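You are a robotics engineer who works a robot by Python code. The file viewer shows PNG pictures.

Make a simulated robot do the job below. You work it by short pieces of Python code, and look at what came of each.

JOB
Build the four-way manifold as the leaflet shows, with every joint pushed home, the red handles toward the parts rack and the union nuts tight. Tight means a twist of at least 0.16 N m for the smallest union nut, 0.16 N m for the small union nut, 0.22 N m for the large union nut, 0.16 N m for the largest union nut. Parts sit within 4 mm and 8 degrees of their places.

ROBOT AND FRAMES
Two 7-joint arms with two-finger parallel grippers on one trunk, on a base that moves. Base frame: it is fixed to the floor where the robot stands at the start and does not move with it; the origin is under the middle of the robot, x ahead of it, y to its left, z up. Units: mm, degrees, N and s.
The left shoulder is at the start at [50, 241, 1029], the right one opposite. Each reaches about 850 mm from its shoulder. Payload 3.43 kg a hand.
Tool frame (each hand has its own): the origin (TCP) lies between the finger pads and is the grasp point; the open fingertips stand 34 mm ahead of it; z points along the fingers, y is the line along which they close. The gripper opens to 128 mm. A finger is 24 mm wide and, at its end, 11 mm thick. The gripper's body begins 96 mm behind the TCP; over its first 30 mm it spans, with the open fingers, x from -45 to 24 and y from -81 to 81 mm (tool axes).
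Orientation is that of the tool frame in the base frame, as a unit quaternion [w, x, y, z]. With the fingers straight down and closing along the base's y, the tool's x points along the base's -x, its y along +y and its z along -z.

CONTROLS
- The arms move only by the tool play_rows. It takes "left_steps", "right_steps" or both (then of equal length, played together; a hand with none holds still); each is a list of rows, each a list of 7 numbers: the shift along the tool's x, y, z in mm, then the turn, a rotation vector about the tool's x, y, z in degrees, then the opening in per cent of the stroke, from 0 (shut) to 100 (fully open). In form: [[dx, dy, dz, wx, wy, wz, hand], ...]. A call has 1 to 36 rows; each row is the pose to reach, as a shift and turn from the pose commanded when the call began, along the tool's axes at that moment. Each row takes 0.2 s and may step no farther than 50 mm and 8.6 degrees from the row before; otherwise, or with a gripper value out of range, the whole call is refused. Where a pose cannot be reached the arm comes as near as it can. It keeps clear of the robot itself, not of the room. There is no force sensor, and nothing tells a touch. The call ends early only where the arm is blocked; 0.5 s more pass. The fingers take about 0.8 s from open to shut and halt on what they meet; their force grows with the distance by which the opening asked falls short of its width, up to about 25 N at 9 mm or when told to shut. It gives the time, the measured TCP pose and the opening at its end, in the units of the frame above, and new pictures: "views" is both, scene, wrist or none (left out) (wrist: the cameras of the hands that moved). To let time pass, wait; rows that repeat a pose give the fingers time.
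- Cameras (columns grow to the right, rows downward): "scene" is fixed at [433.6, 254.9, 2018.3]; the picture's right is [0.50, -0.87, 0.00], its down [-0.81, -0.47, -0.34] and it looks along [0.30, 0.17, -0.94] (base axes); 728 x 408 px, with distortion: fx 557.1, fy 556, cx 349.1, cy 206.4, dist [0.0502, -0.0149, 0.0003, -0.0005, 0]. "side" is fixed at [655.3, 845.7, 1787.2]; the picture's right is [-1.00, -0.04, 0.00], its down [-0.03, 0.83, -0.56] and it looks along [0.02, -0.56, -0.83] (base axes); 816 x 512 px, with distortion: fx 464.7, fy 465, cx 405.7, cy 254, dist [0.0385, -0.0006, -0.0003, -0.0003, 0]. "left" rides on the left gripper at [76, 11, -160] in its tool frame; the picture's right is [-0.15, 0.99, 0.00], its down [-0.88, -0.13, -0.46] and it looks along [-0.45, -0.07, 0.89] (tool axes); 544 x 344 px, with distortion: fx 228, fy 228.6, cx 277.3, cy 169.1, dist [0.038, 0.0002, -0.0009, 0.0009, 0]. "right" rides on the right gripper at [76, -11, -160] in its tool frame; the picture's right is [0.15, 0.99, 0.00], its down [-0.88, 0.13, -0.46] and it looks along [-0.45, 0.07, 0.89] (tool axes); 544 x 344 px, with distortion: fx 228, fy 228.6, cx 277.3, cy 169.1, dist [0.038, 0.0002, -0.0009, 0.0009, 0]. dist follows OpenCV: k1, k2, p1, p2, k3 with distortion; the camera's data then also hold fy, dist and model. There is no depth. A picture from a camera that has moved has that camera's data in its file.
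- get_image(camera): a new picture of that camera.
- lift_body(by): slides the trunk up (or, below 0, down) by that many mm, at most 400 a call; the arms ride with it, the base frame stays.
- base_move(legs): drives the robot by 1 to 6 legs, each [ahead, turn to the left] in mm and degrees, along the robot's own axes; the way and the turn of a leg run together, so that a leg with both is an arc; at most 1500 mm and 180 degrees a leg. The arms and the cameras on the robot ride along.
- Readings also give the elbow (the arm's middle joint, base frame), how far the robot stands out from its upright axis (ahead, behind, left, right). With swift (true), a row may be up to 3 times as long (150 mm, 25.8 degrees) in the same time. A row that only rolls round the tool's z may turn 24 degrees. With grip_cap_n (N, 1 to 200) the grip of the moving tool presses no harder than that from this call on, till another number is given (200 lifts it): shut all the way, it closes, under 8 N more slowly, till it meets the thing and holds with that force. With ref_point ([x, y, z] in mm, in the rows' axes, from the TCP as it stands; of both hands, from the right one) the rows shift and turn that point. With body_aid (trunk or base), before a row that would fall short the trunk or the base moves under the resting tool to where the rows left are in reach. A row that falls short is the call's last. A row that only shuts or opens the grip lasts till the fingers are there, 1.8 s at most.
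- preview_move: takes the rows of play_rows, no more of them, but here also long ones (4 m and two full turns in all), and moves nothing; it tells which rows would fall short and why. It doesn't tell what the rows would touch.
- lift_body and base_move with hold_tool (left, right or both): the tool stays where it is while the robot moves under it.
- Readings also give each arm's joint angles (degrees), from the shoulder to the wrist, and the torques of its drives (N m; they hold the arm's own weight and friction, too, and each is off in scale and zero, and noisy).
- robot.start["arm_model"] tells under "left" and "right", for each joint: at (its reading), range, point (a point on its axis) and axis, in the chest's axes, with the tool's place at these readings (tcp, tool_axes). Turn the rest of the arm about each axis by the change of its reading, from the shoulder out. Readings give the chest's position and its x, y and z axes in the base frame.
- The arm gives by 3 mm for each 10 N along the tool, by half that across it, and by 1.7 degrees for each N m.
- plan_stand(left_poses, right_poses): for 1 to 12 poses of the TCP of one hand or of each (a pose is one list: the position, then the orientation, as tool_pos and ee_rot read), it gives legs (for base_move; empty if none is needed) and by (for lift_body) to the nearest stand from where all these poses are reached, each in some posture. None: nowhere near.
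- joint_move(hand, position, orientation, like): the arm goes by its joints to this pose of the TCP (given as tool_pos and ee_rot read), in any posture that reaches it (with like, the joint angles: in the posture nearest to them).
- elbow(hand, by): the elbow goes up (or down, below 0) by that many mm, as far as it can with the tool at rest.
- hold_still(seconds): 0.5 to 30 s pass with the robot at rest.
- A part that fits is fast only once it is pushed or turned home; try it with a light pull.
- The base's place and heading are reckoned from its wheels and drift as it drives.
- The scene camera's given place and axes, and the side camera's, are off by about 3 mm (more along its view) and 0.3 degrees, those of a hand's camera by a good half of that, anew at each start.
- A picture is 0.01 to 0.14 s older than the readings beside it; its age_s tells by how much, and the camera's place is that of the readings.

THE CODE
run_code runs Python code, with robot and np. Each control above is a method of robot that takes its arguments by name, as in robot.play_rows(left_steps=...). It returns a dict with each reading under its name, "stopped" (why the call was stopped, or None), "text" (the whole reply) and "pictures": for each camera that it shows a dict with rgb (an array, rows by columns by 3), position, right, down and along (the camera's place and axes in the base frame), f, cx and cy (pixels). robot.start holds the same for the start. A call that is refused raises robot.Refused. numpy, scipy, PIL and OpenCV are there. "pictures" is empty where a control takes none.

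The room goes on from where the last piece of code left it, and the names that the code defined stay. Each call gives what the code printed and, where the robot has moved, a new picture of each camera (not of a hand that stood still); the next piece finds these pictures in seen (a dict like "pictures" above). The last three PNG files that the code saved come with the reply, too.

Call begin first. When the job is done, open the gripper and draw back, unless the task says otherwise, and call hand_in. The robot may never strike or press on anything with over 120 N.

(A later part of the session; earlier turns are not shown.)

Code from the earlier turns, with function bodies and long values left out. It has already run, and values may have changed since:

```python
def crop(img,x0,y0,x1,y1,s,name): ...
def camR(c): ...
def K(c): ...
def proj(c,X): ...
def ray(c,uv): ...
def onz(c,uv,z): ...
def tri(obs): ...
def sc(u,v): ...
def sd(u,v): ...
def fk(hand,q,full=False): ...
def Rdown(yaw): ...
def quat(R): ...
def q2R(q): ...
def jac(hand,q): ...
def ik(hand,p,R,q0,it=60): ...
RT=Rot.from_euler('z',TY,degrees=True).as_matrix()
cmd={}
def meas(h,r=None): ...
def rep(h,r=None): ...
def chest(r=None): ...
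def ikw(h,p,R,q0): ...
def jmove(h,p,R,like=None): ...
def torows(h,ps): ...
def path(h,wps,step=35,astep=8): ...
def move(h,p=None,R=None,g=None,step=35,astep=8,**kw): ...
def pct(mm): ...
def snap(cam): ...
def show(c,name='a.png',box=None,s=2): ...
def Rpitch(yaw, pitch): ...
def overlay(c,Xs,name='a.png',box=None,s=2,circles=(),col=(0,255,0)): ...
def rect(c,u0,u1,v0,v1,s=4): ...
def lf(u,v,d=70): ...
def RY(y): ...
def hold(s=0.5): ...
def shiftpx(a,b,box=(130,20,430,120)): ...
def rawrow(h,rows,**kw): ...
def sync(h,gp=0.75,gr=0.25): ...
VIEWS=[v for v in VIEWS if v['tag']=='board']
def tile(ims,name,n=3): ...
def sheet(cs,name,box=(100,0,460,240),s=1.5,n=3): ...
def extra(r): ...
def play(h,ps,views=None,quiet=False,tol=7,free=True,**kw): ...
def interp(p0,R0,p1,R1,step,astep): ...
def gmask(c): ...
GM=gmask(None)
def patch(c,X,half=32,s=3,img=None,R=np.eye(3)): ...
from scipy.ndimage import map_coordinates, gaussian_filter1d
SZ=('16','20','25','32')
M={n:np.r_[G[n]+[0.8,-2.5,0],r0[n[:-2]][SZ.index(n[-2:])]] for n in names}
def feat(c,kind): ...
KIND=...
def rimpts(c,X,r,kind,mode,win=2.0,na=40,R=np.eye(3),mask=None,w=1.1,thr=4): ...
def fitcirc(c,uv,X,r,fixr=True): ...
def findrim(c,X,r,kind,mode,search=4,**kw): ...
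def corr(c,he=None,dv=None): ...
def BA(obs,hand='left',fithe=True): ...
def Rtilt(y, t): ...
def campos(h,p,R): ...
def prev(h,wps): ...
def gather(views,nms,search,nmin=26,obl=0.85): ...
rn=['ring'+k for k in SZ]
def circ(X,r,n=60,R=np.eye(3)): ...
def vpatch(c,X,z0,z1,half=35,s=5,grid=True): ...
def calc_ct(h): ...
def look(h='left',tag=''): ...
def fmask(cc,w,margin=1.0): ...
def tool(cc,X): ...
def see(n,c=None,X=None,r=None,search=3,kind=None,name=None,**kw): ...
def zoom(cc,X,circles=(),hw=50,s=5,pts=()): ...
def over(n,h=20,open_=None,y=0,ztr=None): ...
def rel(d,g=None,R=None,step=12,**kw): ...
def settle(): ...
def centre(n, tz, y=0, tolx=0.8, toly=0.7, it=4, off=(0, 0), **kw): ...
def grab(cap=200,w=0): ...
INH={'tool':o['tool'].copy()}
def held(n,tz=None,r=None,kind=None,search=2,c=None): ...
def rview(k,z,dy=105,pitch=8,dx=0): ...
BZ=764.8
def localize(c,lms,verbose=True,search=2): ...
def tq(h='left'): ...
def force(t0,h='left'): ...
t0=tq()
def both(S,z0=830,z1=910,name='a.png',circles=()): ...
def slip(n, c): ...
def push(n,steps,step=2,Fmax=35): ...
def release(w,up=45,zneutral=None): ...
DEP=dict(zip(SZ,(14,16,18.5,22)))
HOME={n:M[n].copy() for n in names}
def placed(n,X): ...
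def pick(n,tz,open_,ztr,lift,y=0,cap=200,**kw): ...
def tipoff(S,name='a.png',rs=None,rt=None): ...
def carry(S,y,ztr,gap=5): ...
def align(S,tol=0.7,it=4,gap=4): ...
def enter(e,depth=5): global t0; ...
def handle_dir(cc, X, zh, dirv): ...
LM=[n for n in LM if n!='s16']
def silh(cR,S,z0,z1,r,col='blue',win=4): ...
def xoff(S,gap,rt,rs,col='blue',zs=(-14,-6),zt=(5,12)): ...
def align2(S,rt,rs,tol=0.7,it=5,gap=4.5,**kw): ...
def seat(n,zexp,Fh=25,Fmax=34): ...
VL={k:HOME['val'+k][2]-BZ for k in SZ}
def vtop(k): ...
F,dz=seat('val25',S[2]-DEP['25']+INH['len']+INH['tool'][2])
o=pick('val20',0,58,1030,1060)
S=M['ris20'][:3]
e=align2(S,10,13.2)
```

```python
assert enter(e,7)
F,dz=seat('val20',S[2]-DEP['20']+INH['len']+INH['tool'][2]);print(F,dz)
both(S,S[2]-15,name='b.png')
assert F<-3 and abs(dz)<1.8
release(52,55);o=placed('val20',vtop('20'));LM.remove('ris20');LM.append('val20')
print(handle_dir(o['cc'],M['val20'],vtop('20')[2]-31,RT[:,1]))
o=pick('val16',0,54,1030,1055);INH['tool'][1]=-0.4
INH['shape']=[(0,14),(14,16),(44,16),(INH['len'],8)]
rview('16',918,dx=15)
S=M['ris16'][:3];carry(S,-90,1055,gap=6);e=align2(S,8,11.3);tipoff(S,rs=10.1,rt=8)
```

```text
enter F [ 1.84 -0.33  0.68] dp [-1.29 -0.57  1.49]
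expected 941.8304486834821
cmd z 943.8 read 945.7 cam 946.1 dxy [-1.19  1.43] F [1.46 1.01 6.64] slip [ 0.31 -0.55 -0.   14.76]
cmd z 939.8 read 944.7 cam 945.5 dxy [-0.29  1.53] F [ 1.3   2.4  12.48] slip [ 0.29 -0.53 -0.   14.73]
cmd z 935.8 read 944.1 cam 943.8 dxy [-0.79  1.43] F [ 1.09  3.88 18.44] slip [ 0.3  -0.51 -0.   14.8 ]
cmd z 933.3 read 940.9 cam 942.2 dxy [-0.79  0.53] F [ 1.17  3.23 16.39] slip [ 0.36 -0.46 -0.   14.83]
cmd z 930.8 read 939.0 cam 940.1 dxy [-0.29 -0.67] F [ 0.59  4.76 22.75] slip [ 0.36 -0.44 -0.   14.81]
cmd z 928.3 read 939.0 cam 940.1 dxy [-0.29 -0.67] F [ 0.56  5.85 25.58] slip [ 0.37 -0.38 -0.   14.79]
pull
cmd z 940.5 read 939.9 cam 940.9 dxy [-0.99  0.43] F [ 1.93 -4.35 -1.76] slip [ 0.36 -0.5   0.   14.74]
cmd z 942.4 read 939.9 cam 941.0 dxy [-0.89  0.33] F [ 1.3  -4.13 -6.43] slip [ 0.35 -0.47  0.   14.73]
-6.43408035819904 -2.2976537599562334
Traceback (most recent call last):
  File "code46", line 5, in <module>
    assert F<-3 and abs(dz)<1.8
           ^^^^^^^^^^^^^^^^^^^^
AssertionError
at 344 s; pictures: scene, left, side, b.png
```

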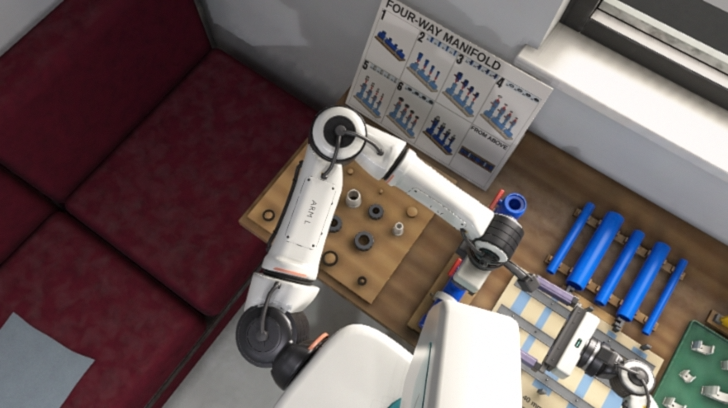

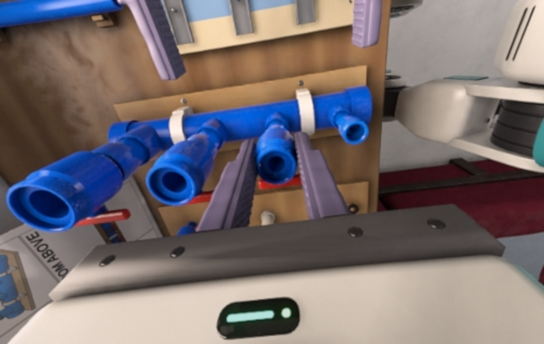

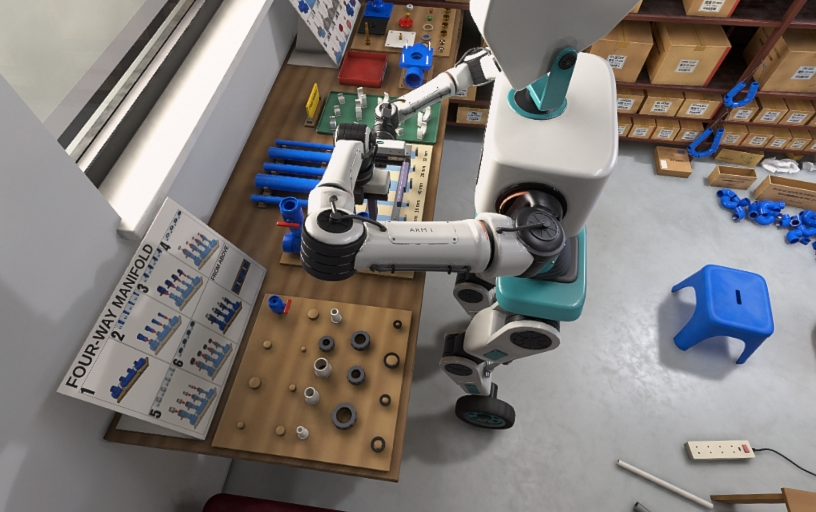

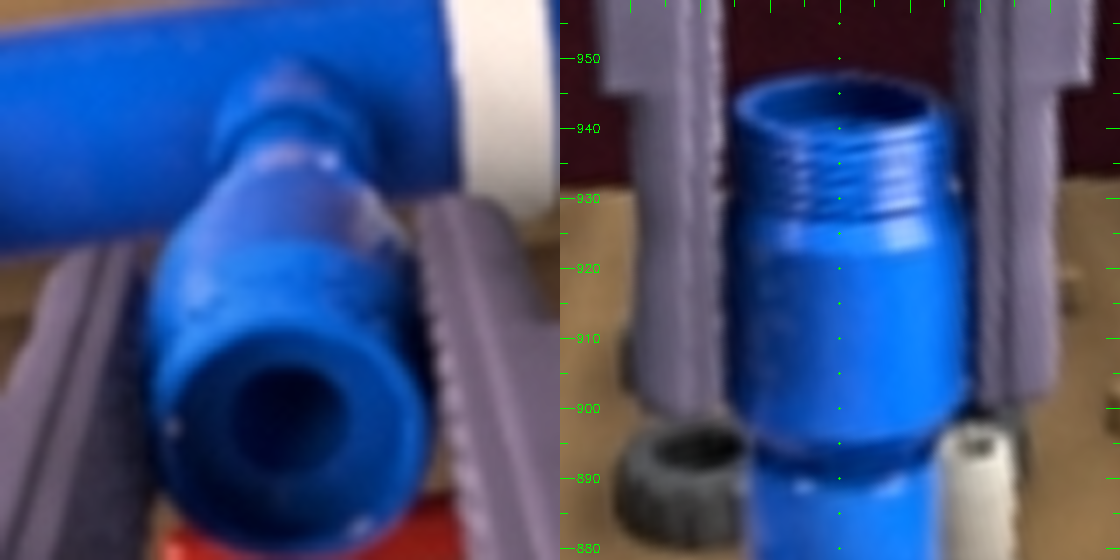

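```python
release(52,55);o=placed('val20',vtop('20'));LM.remove('ris20');LM.append('val20')
print(handle_dir(o['cc'],M['val20'],vtop('20')[2]-31,RT[:,1]))
o=pick('val16',0,54,1030,1055);INH['tool'][1]=-0.4
INH['shape']=[(0,14),(14,16),(44,16),(INH['len'],8)]
rview('16',918,dx=15)
S=M['ris16'][:3];carry(S,-90,1055,gap=6);e=align2(S,8,11.3);tipoff(S,rs=10.1,rt=8)
```

```text
left t 347.5 p [776.5 174.8 996.1] dp [-0.66  0.24 -0.11] dR [-0.13 -0.21 -0.01] w 51.6 q [ 110.   26. -102.  110.  -74.   81.   -5.] stop None
 loc [-0.25  0.65 -0.34 -0.04  0.05  0.08] [('tail20', 35), ('nut25', 17), ('ris16', 39), ('val32', 35), ('val25', 32)]
 see val20 X [778.67 174.56 942.92] tool [ 1.4  -2.03 53.49] r 14.45 n 40 rms 0.20
(np.float64(90.67083092457611), np.float64(44.22344383370535), array([ 2.42, 31.03]))
left t 351.6 p [981.8 337.9 872.5] dp [ 1.4   1.71 -0.67] dR [ 0.  0. -0.] w 53.7 q [  98.   35. -117.   72.  -76.   70.   38.] stop None
 see val16 X [979.58 336.09 824.17] tool [-0.98  2.07 49.07] r 12.67 n 36 rms 0.22
 see val16 X [979.52 336.38 824.17] tool [-0.21 -0.49  0.1 ] r 12.67 n 39 rms 0.16
left t 355.8 p [979.3 335.4 823.3] dp [-0.13  0.06 -0.17] dR [-0.11  0.01 -0.  ] w 30.9 q [  92.   34. -118.   70.  -78.   66.   38.] stop None
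 see val16 X [979.61 336.2  824.17] tool [-0.07 -0.23 -0.09] r 12.82 n 21 rms 0.14
left t 358.9 p [ 980.1  334.4 1056.7] dp [ 0.67 -0.94  1.7 ] dR [-0.11  0.01 -0.  ] w 30.9 q [ 115.   35. -112.   70.  -68.   90.   36.] stop None
 see val16 X [ 979.71  334.19 1056.14] tool [-0.    0.21  0.1 ] r 12.73 n 22 rms 0.27
right t 359.8 p [709.7  75.2 919.2] dp [ 0.22 -1.66  1.2 ] dR [-0.04 -0.05 -0.13] w 128.2 q [ 29.  55. -60. 110. -39.  45. -96.] stop None
left t 363.7 p [704.1 182.  955.5] dp [-0.1  -0.64 -1.27] dR [ 0.25  0.07 -0.09] w 30.9 q [ 108.   25. -105.  124.  -80.   75.   11.] stop None
 loc [-0.18  0.3   1.42  0.01 -0.04  0.01] [('val20', 39)]
tip-socket [-0.99  0.19  7.17]
 side [1.9  7.82 6.98] [ 1.93 11.43  6.45] dx -0.02
 e [-0.02 -0.41  7.17]
 loc [-0.17  0.3   1.43  0.01 -0.04  0.01] [('val20', 39)]
tip-socket [-0.99  0.18  7.18]
at 364 s; pictures: scene, right, left, side, a.png
```

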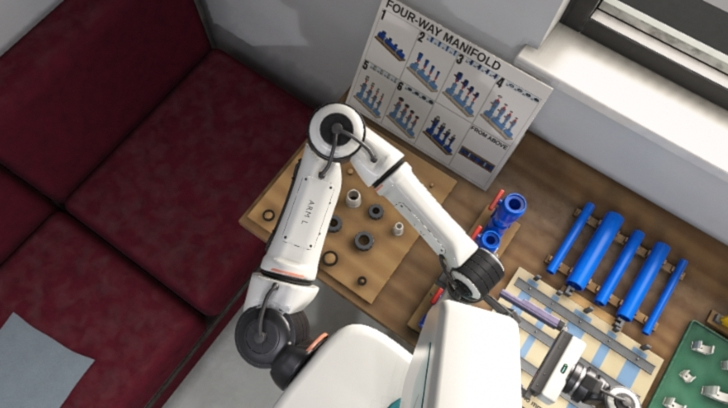

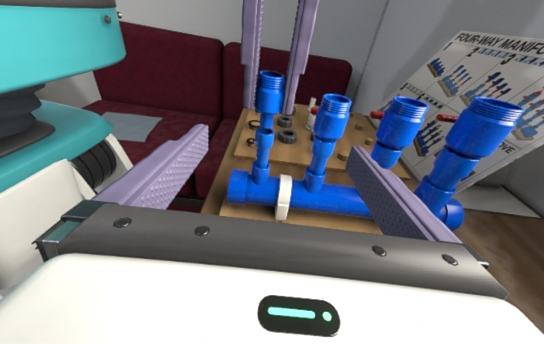

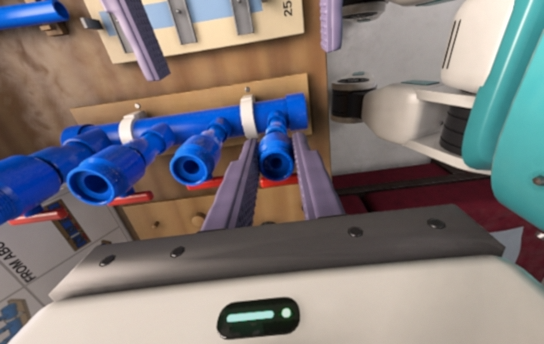

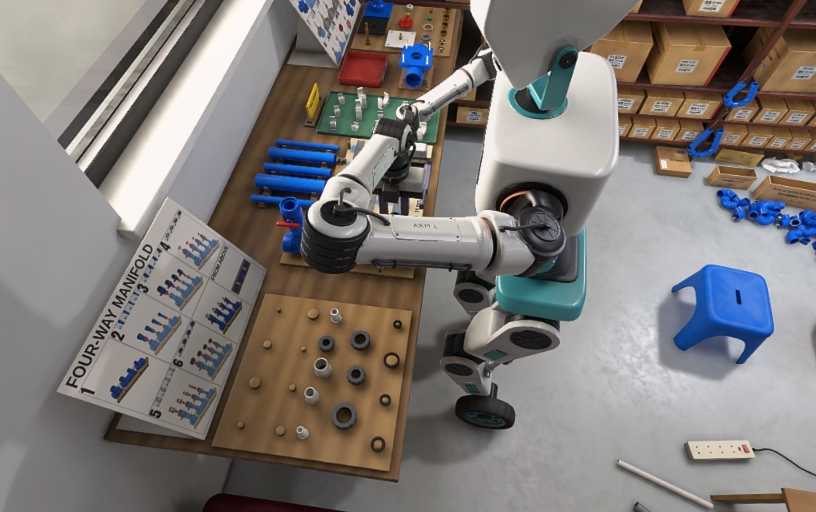

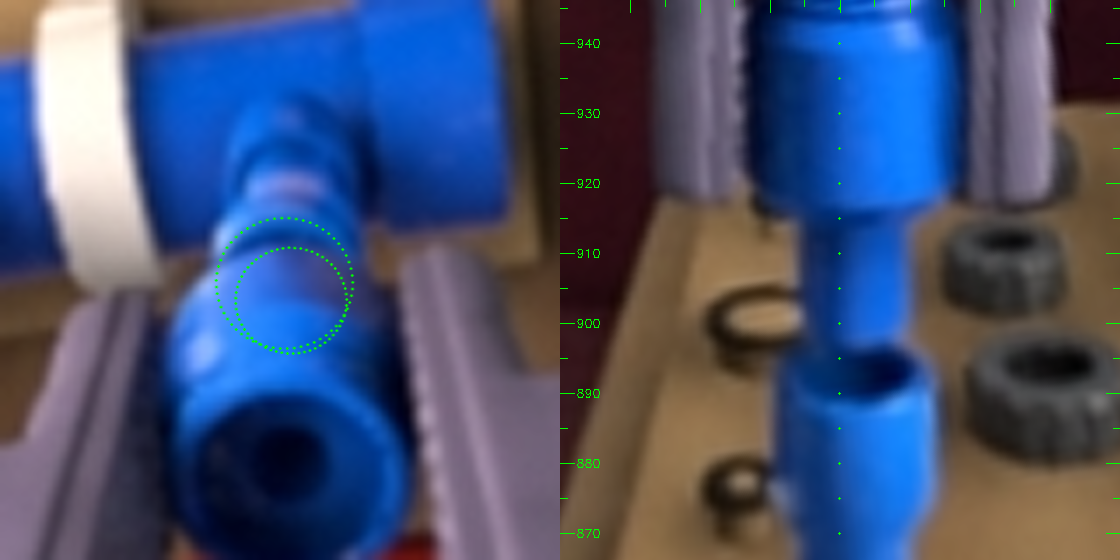

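```python
assert enter(e,6)
F,dz=seat('val16',S[2]-DEP['16']+INH['len']+INH['tool'][2]);print(F,dz)
both(S,S[2]-15,name='b.png');
```

```text
enter F [-1.93  1.06  5.61] dp [ 0.08 -0.83  1.27]
Traceback (most recent call last):
  File "code48", line 2, in <module>
    assert enter(e,6)
           ~~~~~^^^^^
AssertionError
at 368 s; pictures: scene, left, side
```

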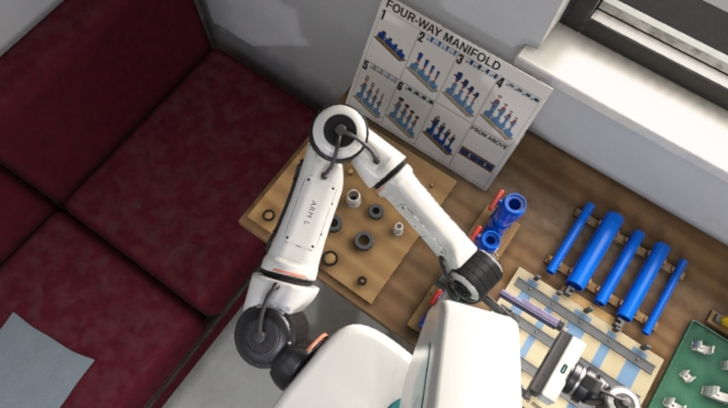

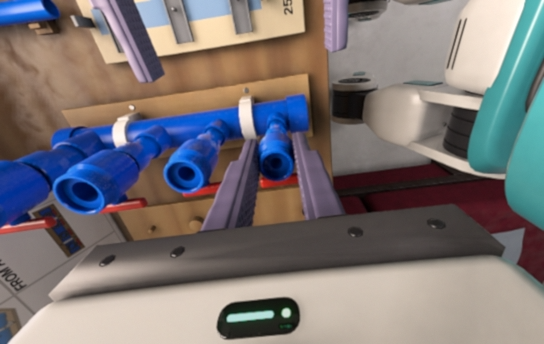

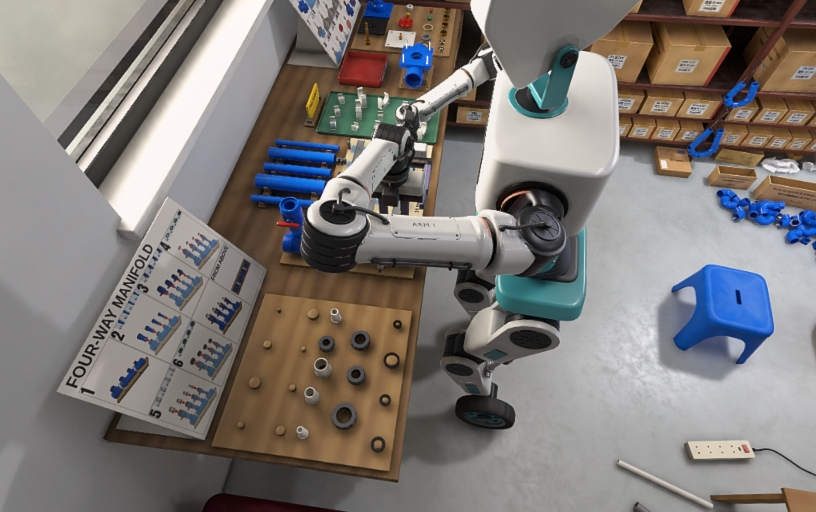

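```python
rep('left');both(S,S[2]-15,name='b.png');print(tipoff(S,None))
```

```text
left t 367.9 p [704.2 181.7 944. ] dp [ 0.08 -0.83  1.27] dR [ 0.19  0.21 -0.15] w 30.9 q [ 108.   24. -107.  124.  -81.   74.   11.] stop None
 loc [-0.61  1.44  1.41  0.01 -0.04  0.02] [('val20', 39)]
tip-socket [-1.2   0.19 -4.16]
[-1.2   0.19 -4.16]
at 368 s; pictures: b.png
```

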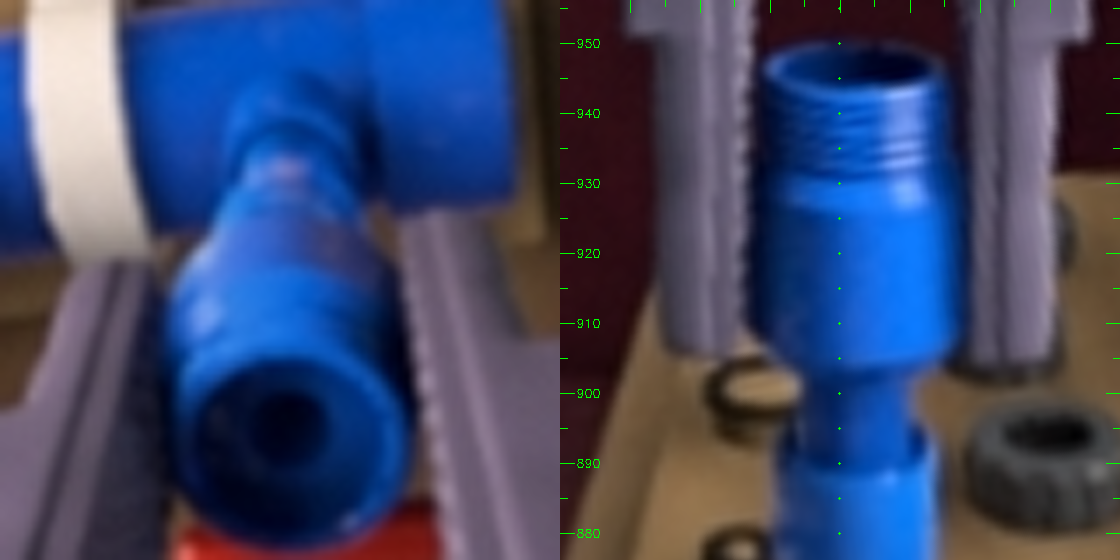

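```python
F,dz=seat('val16',S[2]-DEP['16']+INH['len']+INH['tool'][2]);print(F,dz)
both(S,S[2]-15,name='b.png');
```

```text
expected 936.7683201498503
cmd z 938.8 read 941.7 cam 942.2 dxy [-0.42  0.17] F [-1.25  0.11  7.34] slip [ 0.07 -0.46 -0.   12.56]
cmd z 934.8 read 939.8 cam 941.5 dxy [ 0.28 -1.13] F [-3.69  2.49 14.27] slip [ 0.12 -0.47 -0.   12.61]
cmd z 930.8 read 936.3 cam 937.3 dxy [-0.22 -0.53] F [-1.98  2.05 15.27] slip [ 0.1  -0.54 -0.   12.62]
cmd z 928.3 read 935.9 cam 935.9 dxy [-0.62 -0.33] F [-1.63  2.64 18.68] slip [ 0.1  -0.49 -0.   12.62]
cmd z 925.8 read 935.9 cam 935.7 dxy [-0.62 -0.53] F [-2.69  5.58 25.86] slip [ 0.11 -0.54 -0.   12.63]
pull
cmd z 938.1 read 935.9 cam 936.6 dxy [-0.42 -0.33] F [-2.68 -1.3  -8.14] slip [ 0.1  -0.47 -0.   12.58]
cmd z 937.2 read 936.0 cam 936.6 dxy [-0.42 -0.33] F [-2.78 -1.66 -8.18] slip [ 0.12 -0.5  -0.   12.61]
-8.180656083728557 -0.980202595447281
at 376 s; pictures: scene, left, side, b.png
```

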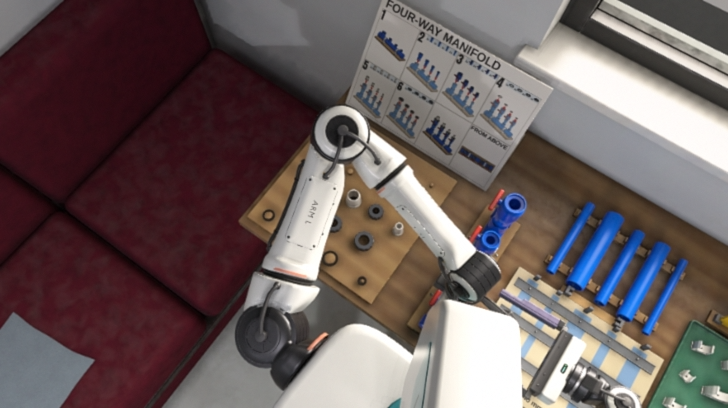

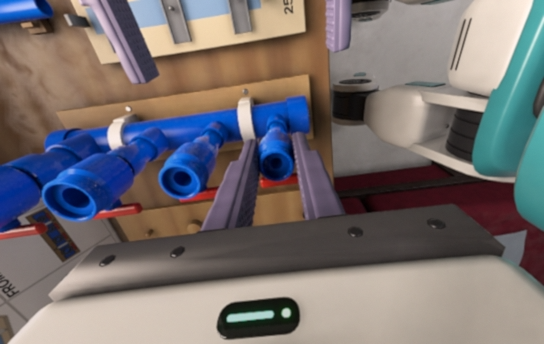

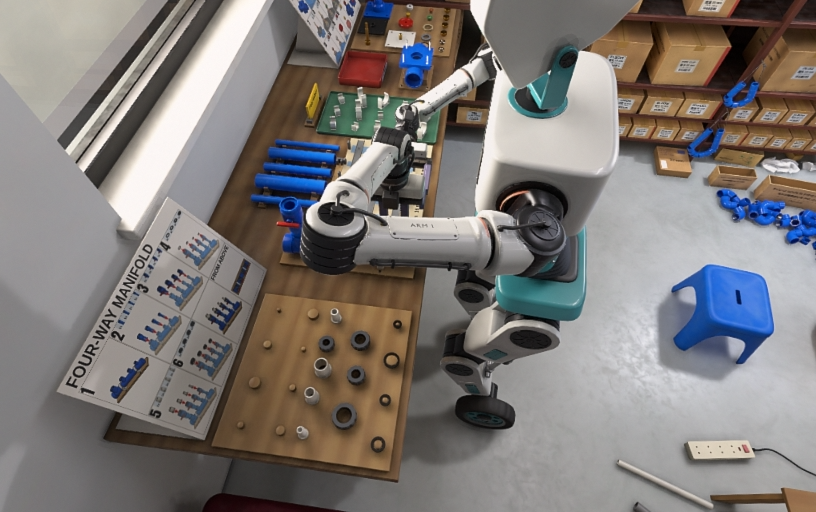

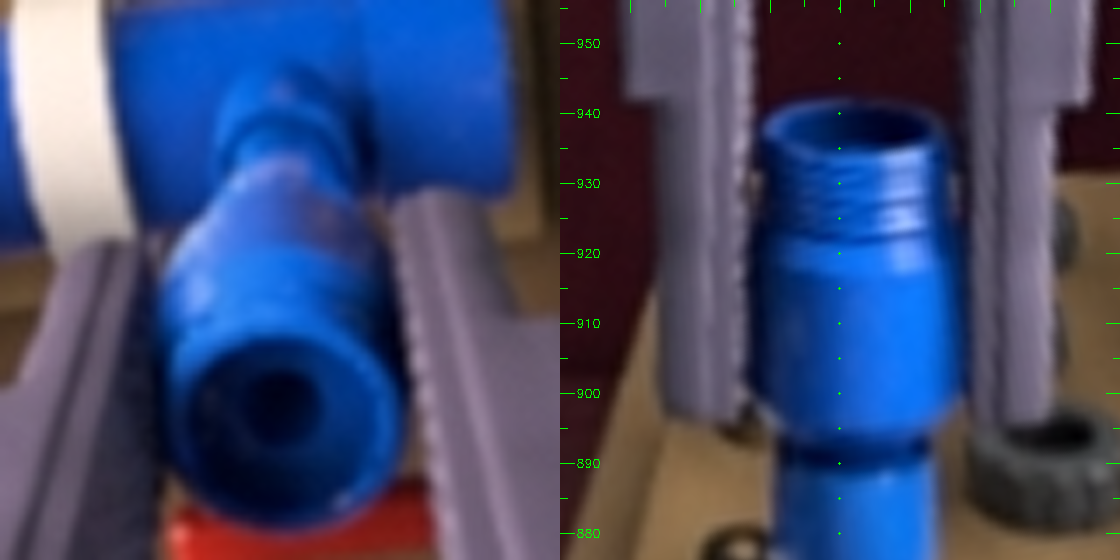

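```python
release(48,55);o=placed('val16',vtop('16'));LM.remove('ris16');LM.append('val16')
print(handle_dir(o['cc'],M['val16'],vtop('16')[2]-29,RT[:,1]))
n3=len(VIEWS)
for p,y in [((745,180,1000),-90),((820,200,1012),-90),((900,165,1018),-90),((900,165,1018),0),((830,190,1015),0),((750,165,1005),0),((760,180,1005),60),((860,170,1018),60)]:
    move('left',p,RY(y),quiet=True);settle();look(tag='valves')
vn=['val'+k for k in SZ]
def tri_BA(views,nms,nmin=24):
    obs=[]
    for c in views:
        cc=corr(c);mk=fmask(cc,c['w'])
        for n in nms:
            X=M[n][:3];d=X-cc['position']
            if d@cc['along']<50 or np.hypot(*d[:2])>0.85*-d[2]: continue
            o=findrim(cc,X,M[n][3],*KIND[n[:-2]],search=2.5,mask=mk)
            if o and o['n']>=nmin and abs(o['r']-M[n][3])<1.0: obs.append((c,n,o))
    cnt={n:sum(m==n for c,m,o in obs) for n in nms};obs=[x for x in obs if cnt[x[1]]>=3]
    BA(obs,fithe=False)
    for n in nms: print(n,M[n],cnt[n])
print([vtop(k) for k in SZ])
tri_BA(VIEWS[n3:],vn)
sheet(VIEWS[n3:n3+6],'a.png',(130,20,430,220),1.8)
```

```text
left t 379.6 p [704.1 183.2 990.7] dp [-0.78  0.22 -0.51] dR [ 0.08 -0.02 -0.05] w 47.6 q [ 112.   26. -102.  124.  -74.   78.    9.] stop None
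 loc [ 0.17  1.4   0.14 -0.15  0.06  0.06] [('nut25', 19), ('val25', 37), ('val20', 34)]
 see val16 X [704.88 182.67 936.67] tool [ 2.34 -0.37 54.95] r 12.52 n 38 rms 0.20
(np.float64(90.09909660398965), np.float64(39.427931389223694), array([ 3.24, 29.53]))
[array([704.62, 182.81, 936.67]), array([779.07, 175.46, 942.92]), array([858.33, 167.69, 950.19]), array([948.09, 158.78, 960.65])]
obs 21 rms 0.33507564885584407 HE [ 1.2   1.24  0.31 -0.    0.02  0.12] dv sd [0.42 0.3  0.09 0.02 0.03 0.03]
val16 [704.08 182.44 935.27  12.56] 4
val20 [779.12 174.61 942.7   14.43] 5
val25 [858.89 167.32 950.06  16.9 ] 8
val32 [948.61 158.21 961.27  20.33] 4
at 395 s; pictures: scene, left, side, a.png
```

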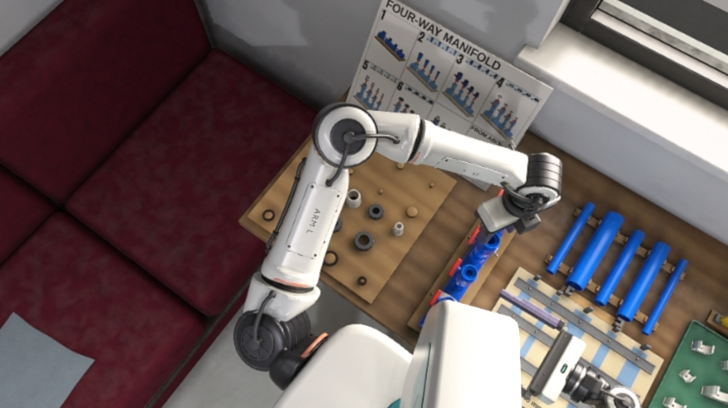

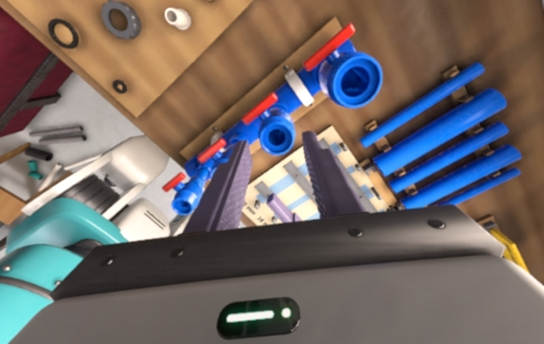

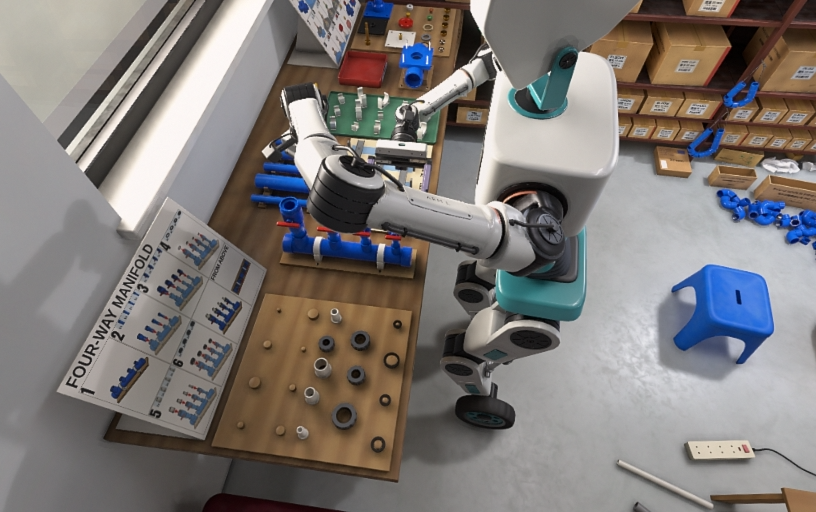

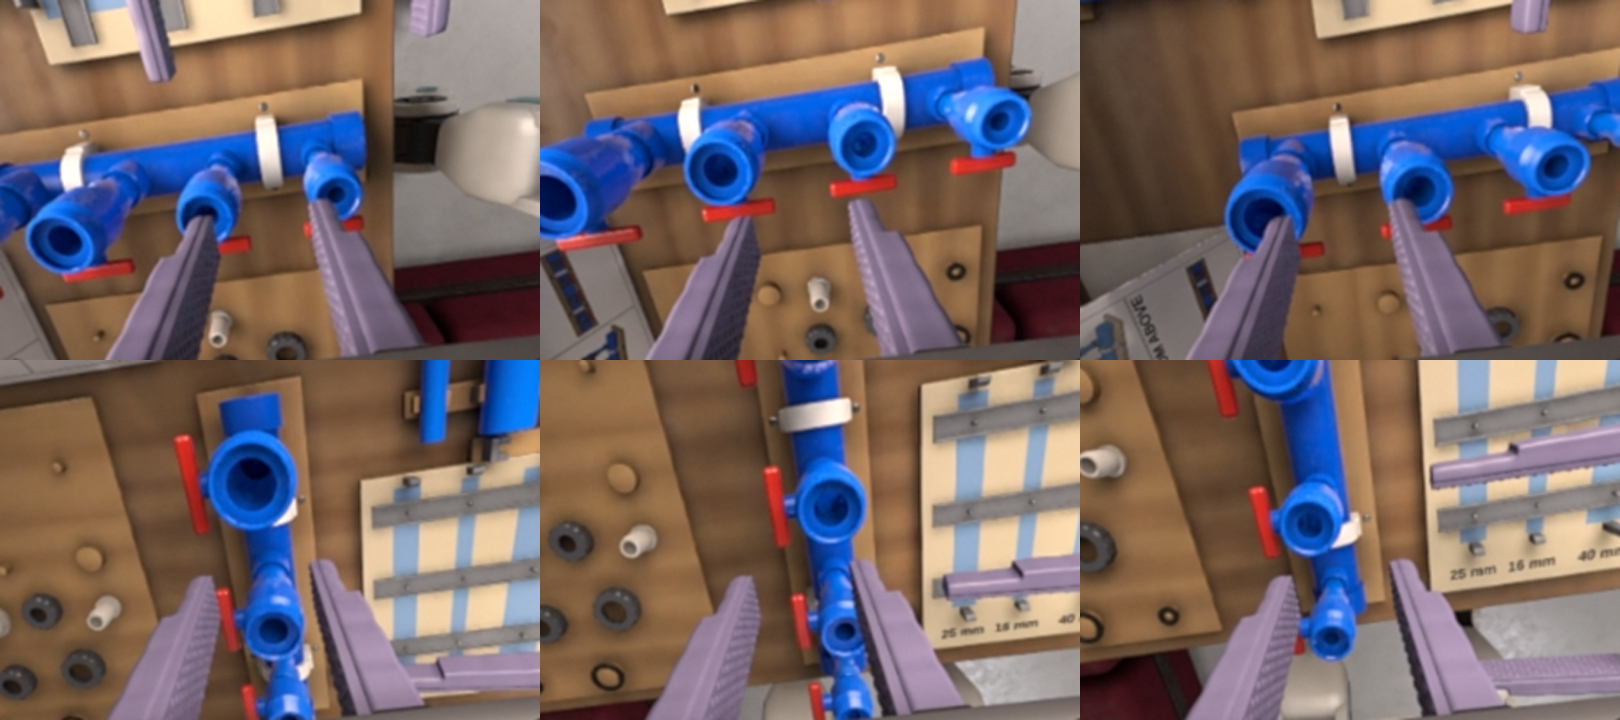

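```python
for k in SZ: M['val'+k][2]=(M['val'+k][2]+vtop(k)[2])/2
play('left',path('left',[((800,330,1020),RY(0)),((720,500,900),RY(0),pct(6)),((718,500,812),None)]));settle()
BL=[n for n in LM if n[:3] in('nut','tai')]
t0=np.mean([(hold(0.5),tq())[1] for i in range(2)],0)
for dz in (5,3,2,2,2,2,2):
    p=cmd['left'][0];play('left',path('left',[(p+[0,0,-dz],None,None,1.5)]),free=False,quiet=True);hold(0.5)
    c=look();cc=localize(c,BL,False);F=force(t0)
    print('cmd %.1f read %.1f cam %.1f loc %.1f'%(cmd['left'][0][2],meas('left')[0][2],c['tcp'][0][2],cc['tcp'][0][2]),F)
    if F[2]>6: break
ctouch=c
rel([0,0,25])
overlay(cc,[],'a.png',(130,20,430,220),4,[circ(M[n],M[n][3]) for n in BL+rn]);
```

```text
left t 398.6 p [721.1 501.5 810. ] dp [ 3.1  1.5 -2. ] dR [ 0.12  0.11 -0.  ] w 5.6 q [ 107.   91. -138.  129. -111.   67.   47.] stop None
cmd 805.5 read 806.1 cam 806.2 loc 805.9 [ 0.46 -0.62 -1.86]
cmd 802.5 read 804.6 cam 804.1 loc 803.9 [ 0.22 -0.24 -1.39]
cmd 800.5 read 802.3 cam 802.4 loc 801.9 [0.82 0.13 1.66]
cmd 798.5 read 802.3 cam 802.4 loc 801.9 [ 0.08 -0.47  5.05]
cmd 796.5 read 802.3 cam 802.7 loc 801.8 [-2.79  0.95 11.22]
left t 407.0 p [721.3 500.7 823.9] dp [ 0.44 -0.56  2.45] dR [ 0.07 -0.26 -0.12] w 5.6 q [ 107.   93. -135.  130. -110.   70.   46.] stop None
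at 407 s; pictures: scene, left, side, a.png
```

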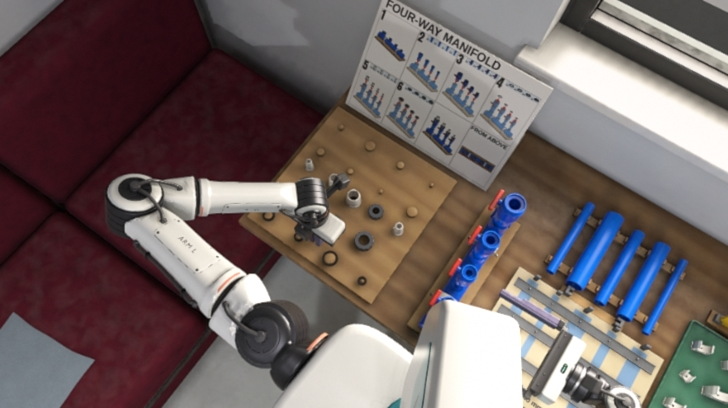

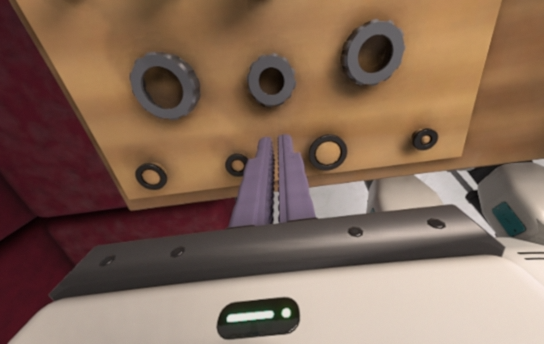

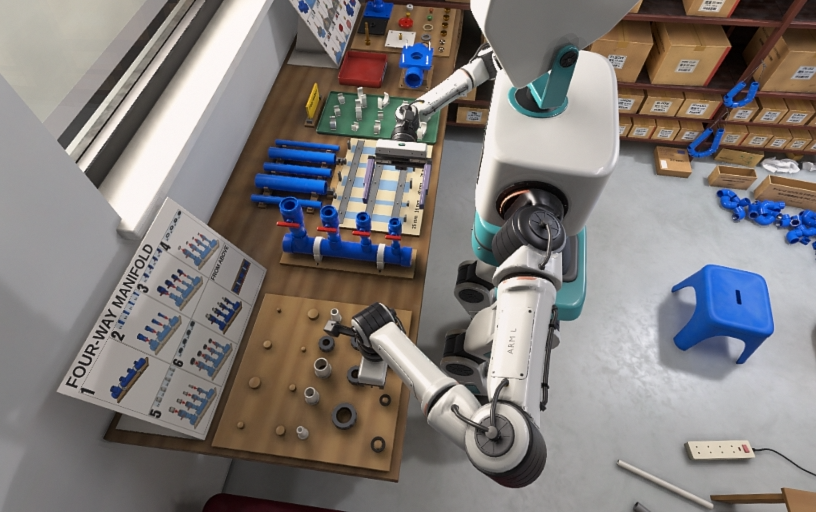

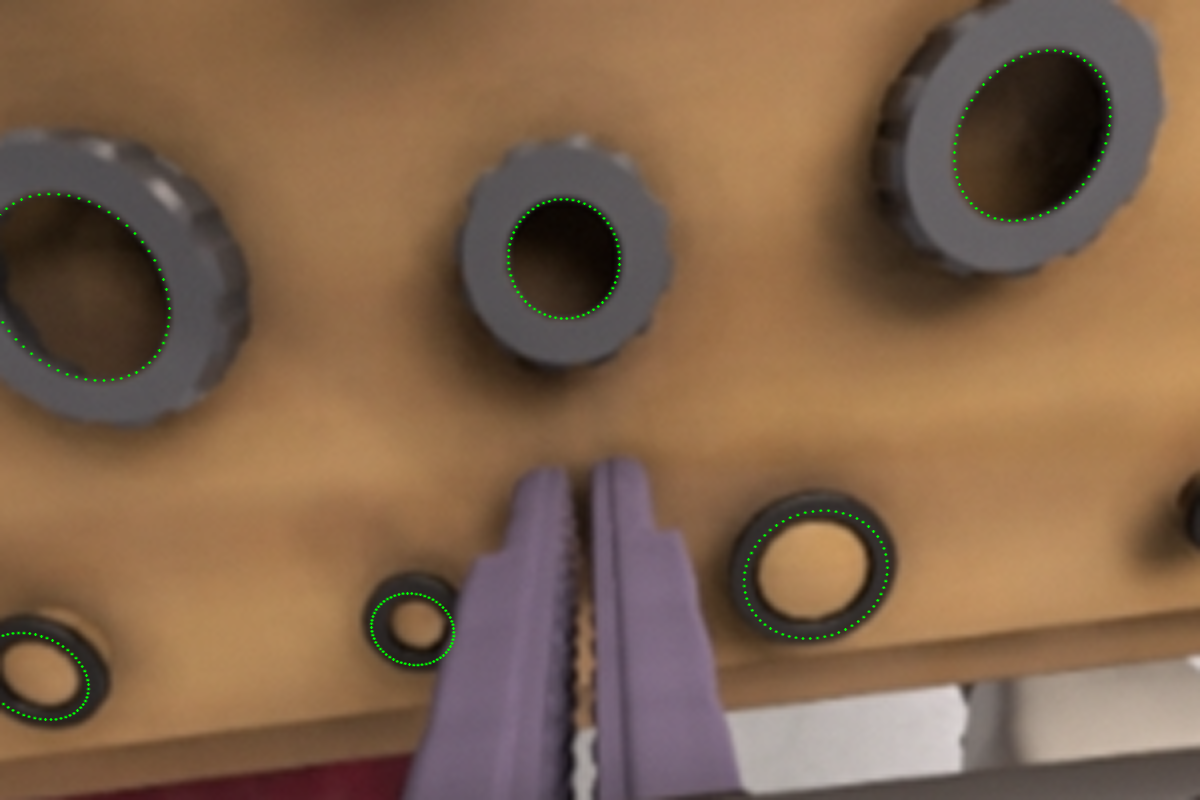

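```python
TIP=801.9-BZ
def findring(cc,X,r,mask=None,search=3,na=40,a0=2.7):
    mask=GM if mask is None else mask
    f=cc['rgb'].max(2).astype(np.float32);X=np.array(X[:3],float);a=np.arange(na)*2*np.pi/na
    g=np.arange(-search,search+.01,0.5);DX,DY=np.meshgrid(g,g);sc_=0
    for dr in (-1.5,0,1.5):
        Pn=X+np.stack([DX.reshape(-1,1)+(r+dr)*np.cos(a),DY.reshape(-1,1)+(r+dr)*np.sin(a),0*DX.reshape(-1,1)*a],-1)
        uv=proj(cc,Pn.reshape(-1,3));sc_=sc_+np.minimum(map_coordinates(f,[uv[:,1],uv[:,0]],order=1,mode='nearest'),130).reshape(-1,na).mean(1)
    k=np.argmin(sc_);X=X+[DX.ravel()[k],DY.ravel()[k],0]
    for it in range(2):
        dr=np.arange(-min(5.6,r-1),5.61,0.2);rr=r+dr
        Pn=X+np.stack([np.cos(a)[:,None]*rr,np.sin(a)[:,None]*rr,0*a[:,None]*rr],-1)
        uv=proj(cc,Pn.reshape(-1,3)).reshape(na,-1,2)
        pr=map_coordinates(f,[uv[...,1],uv[...,0]],order=1,mode='nearest');ok=map_coordinates(mask,[uv[...,1],uv[...,0]],order=0,cval=0).min(1)>0
        gr=gaussian_filter1d(np.log(pr+30),2.5,axis=1,order=1,mode='nearest');out=[];hw=[]
        for i in np.where(ok)[0]:
            def pk(g,m):
                w=np.clip(g-0.6*g[m].max(),0,None)*m;return (w*dr).sum()/max(w.sum(),1e-9),g[m].max()
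            e1,s1=pk(-gr[i],(dr<-1));e2,s2=pk(gr[i],(dr>1))
            if min(s1,s2)<0.015: continue
            m_=(e1+e2)/2;out.append([np.interp(m_,dr,uv[i,:,0]),np.interp(m_,dr,uv[i,:,1])]);hw.append((e2-e1)/2)
        if len(out)<8: return None
        out=np.array(out);x,res=fitcirc(cc,out,X,r,len(out)<24);X=np.r_[x[:2],X[2]]
    good=np.abs(res)<0.5
    return dict(X=X,r=x[2] if len(x)>2 else r,uv=out[good],n=good.sum(),rms=np.sqrt(np.mean(res[good]**2)),hw=np.median(hw))
_findrim=findrim
def findrim(c,X,r,kind,mode,search=4,**kw):
    if kind=='dark': return findring(c,X,r,kw.get('mask'),max(search,1))
    return _findrim(c,X,r,kind,mode,search,**kw)
n4=len(VIEWS)
for p,y in [((715,590,840),0),((690,520,835),0),((700,410,835),0),((720,470,840),-90),((720,600,840),-90),((700,400,835),90),((710,530,835),90)]:
    if abs(y)==90 and len(VIEWS)-n4==5: move('left',(710,500,850),RY(0),quiet=True)
    move('left',p,RY(y),100,quiet=True);settle();look(tag='rings')
M['ring32'][:3]=[699,456.5,775.5]
for it in range(2): tri_BA(VIEWS[n4:]+[ctouch],rn+['nut'+k for k in SZ])
ims=[]
for n in rn:
    for c in VIEWS[n4:]:
        cc=corr(c);o=findring(cc,M[n],M[n][3],fmask(cc,c['w']))
        if o and o['n']>30 and len([1 for m,i in ims if m==n])<3: print(n,o['hw']);ims.append((n,zoom(cc,M[n],[circ(M[n],M[n][3],30)],30,5)))
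tile([i for m,i in ims],'a.png',6)
```

```text
obs 37 rms 0.24224217391507236 HE [ 1.2   1.24  0.31 -0.    0.02  0.12] dv sd [0.29 0.38 0.18 0.02 0.02 0.02]
ring16 [691.01 364.56 776.25   7.18] 4
ring20 [708.93 544.38 776.92   9.31] 6
ring25 [717.9  634.25 776.72  11.91] 4
ring32 [699.86 454.77 776.81  15.49] 7
nut16 [853.35 419.27 781.94   8.18] 2
nut20 [777.14 491.04 782.31  10.46] 6
nut25 [775.66 408.   782.43  13.03] 5
nut32 [793.49 580.08 782.65  16.55] 5
obs 38 rms 0.24111071274507623 HE [ 1.2   1.24  0.31 -0.    0.02  0.12] dv sd [0.29 0.38 0.2  0.02 0.02 0.02]
ring16 [691.08 364.57 776.52   7.16] 5
ring20 [708.93 544.38 776.93   9.24] 6
ring25 [717.9  634.25 776.71  11.82] 4
ring32 [699.86 454.77 776.81  15.4 ] 7
nut16 [853.35 419.27 781.94   8.18] 2
nut20 [777.14 491.04 782.32  10.46] 6
nut25 [775.65 408.02 782.44  13.02] 5
nut32 [793.49 580.08 782.64  16.46] 5
ring16 3.3679176654989247
ring16 3.1646976861458236
ring16 3.107322900687504
ring20 2.973019775009567
ring20 3.1412093208816776
ring20 3.241976684428616
ring25 3.195483264608245
ring25 3.2250096932444614
ring25 3.3537243072321514
ring32 3.134130299319503
ring32 3.0913270974098124
ring32 3.074810821350979
at 425 s; pictures: scene, left, side, a.png
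```

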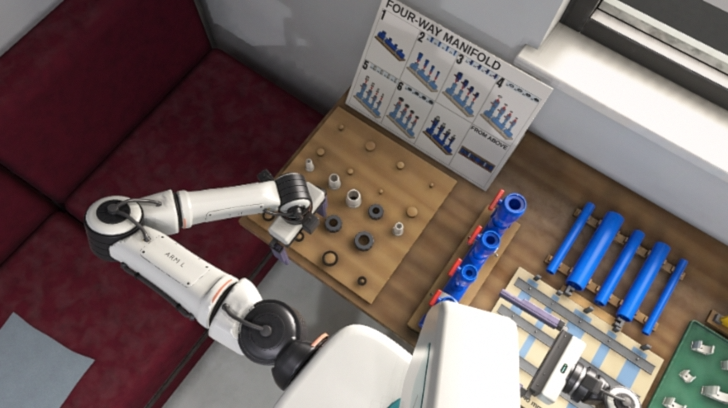

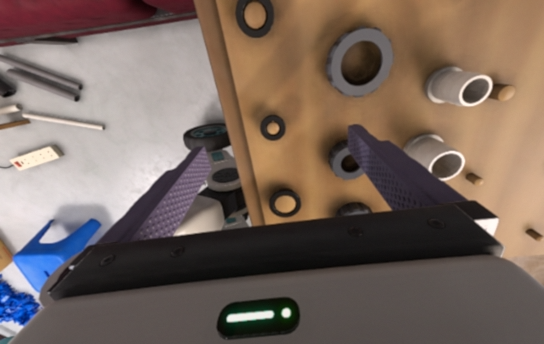

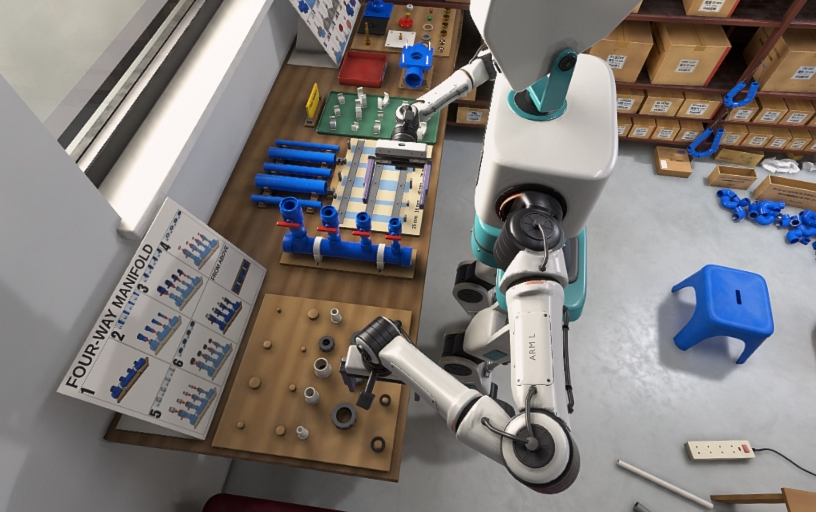

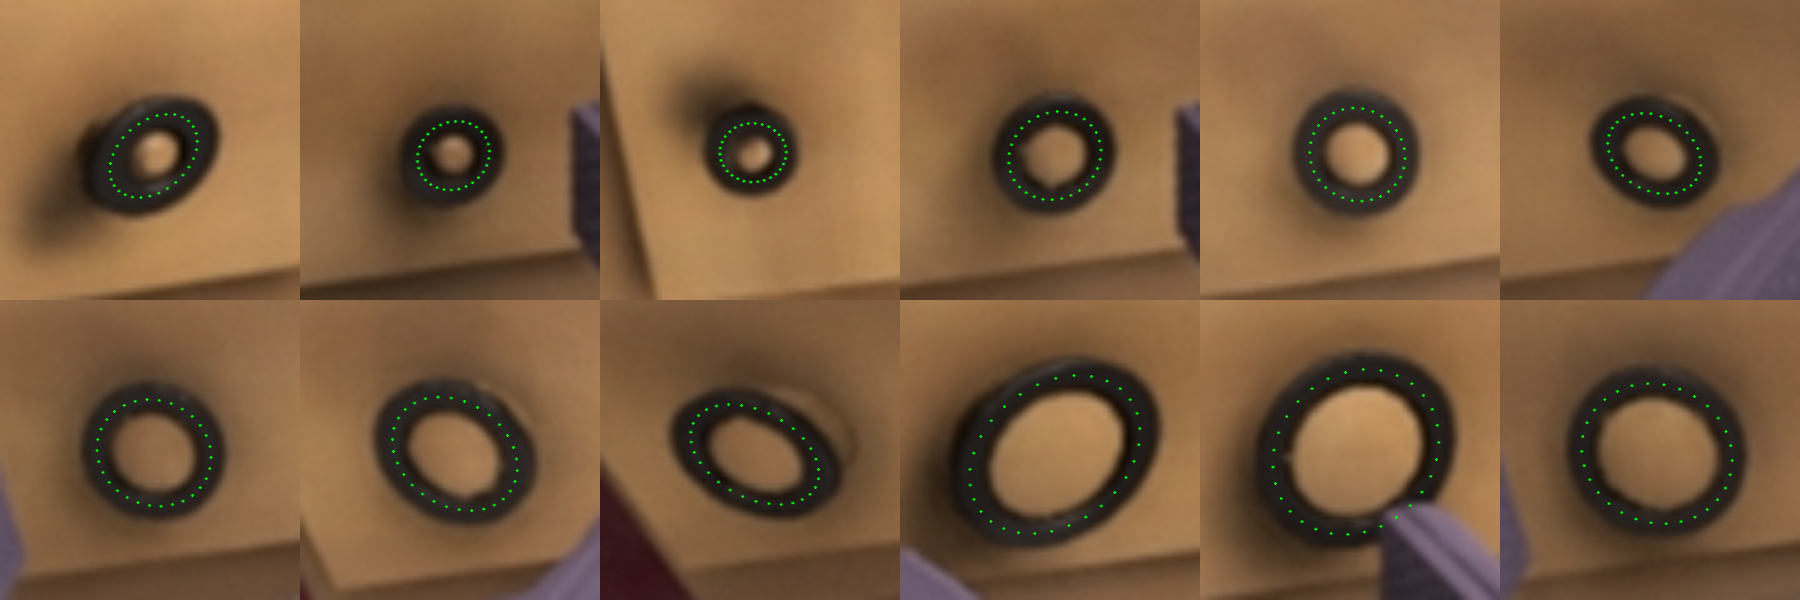

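```python
for n in rn: M[n][2]=776.7
TIP=37.2-0.4   # board is 0.4 higher in the newest fit
LM+=rn
def centre2(n,tz,y,tol=(0.8,0.6,0.6),it=7,off=(0,-0.2),lms=None):
    for k in range(it):
        c=look();localize(c,[m for m in (lms or LM)],False);o=see(n,c)
        e=o['tool']-[off[0],off[1],tz];d=o['cc']['tcp'][1]@e
        if np.all(np.abs(e)<tol): return o
        if k==it-1: break
        if abs(d[2])>10:
            p=cmd['left'][0];play('left',path('left',[(p+[d[0],d[1],d[2]*0.2],RY(y)),(p+d,RY(y))],step=8),quiet=True)
        else: rel(d,R=RY(y),quiet=True)
        settle()
    print('not centred');return o
def pickring(k,y=-90):
    n='ring'+k;r_=M[n][3]+2.8
    over(n,18,2*r_+12,y,max(cmd['left'][0][2],850));settle()
    o=centre2(n,TIP-3.5,y);t=o['tool'].copy()
    grab(10);o2=see(n);LM.remove(n)
    INH.clear();INH.update(tool=np.array([t[0],-0.2,t[2]]),len=2.8,n=n,shape=[(-2.8,r_),(2.8,r_)])
    p=cmd['left'][0];play('left',path('left',[(p+[0,0,10],None,None,2.5),(p+[0,0,40],None,None,12)]));settle()
    o3=held(n)
    tile([zoom(x['cc'],x['X'],[circ(x['X'],x['r'],24)],35,7) for x in (o,o2,o3) if x],'a.png',3)
    return o3
move('left',(710,500,850),RY(0),quiet=True)
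o=pickring('32')
```

```text
left t 431.4 p [700.5 454.6 829.6] dp [ 0.64 -0.17  0.9 ] dR [ 0.08 -0.08 -0.01] w 48.5 q [  79.   87. -107.  138. -112.   72.  -31.] stop None
 see ring32 X [699.8  454.87 776.7 ] tool [ 0.18  0.59 53.19] r 15.37 n 38 rms 0.11
 see ring32 X [699.81 454.82 776.7 ] tool [-0.8  -0.82 31.87] r 15.48 n 35 rms 0.21
 see ring32 X [699.88 454.7  776.7 ] tool [ 0.86  0.08 33.14] r 15.42 n 35 rms 0.18
 see ring32 X [699.77 454.73 776.7 ] tool [-0.67 -0.15 33.23] r 15.44 n 36 rms 0.19
left t 436.8 p [700.1 454.4 810.2] dp [ 0.01 -0.01  0.12] dR [-0.06 -0.06  0.05] w 36.4 q [  76.   85. -108.  136. -115.   69.  -30.] stop None
 see ring32 X [698.95 453.76 776.7 ] tool [-0.59 -0.21 33.27] r 15.37 n 23 rms 0.13
left t 438.6 p [699.8 454.2 850.2] dp [-0.29 -0.21  0.12] dR [0.02 0.02 0.05] w 36.4 q [  80.   89. -103.  140. -108.   76.  -32.] stop None
 see ring32 X [700.2  455.43 817.26] tool [-0.51 -0.21 33.23] r 15.66 n 24 rms 0.09
at 439 s; pictures: scene, left, side, a.png
```

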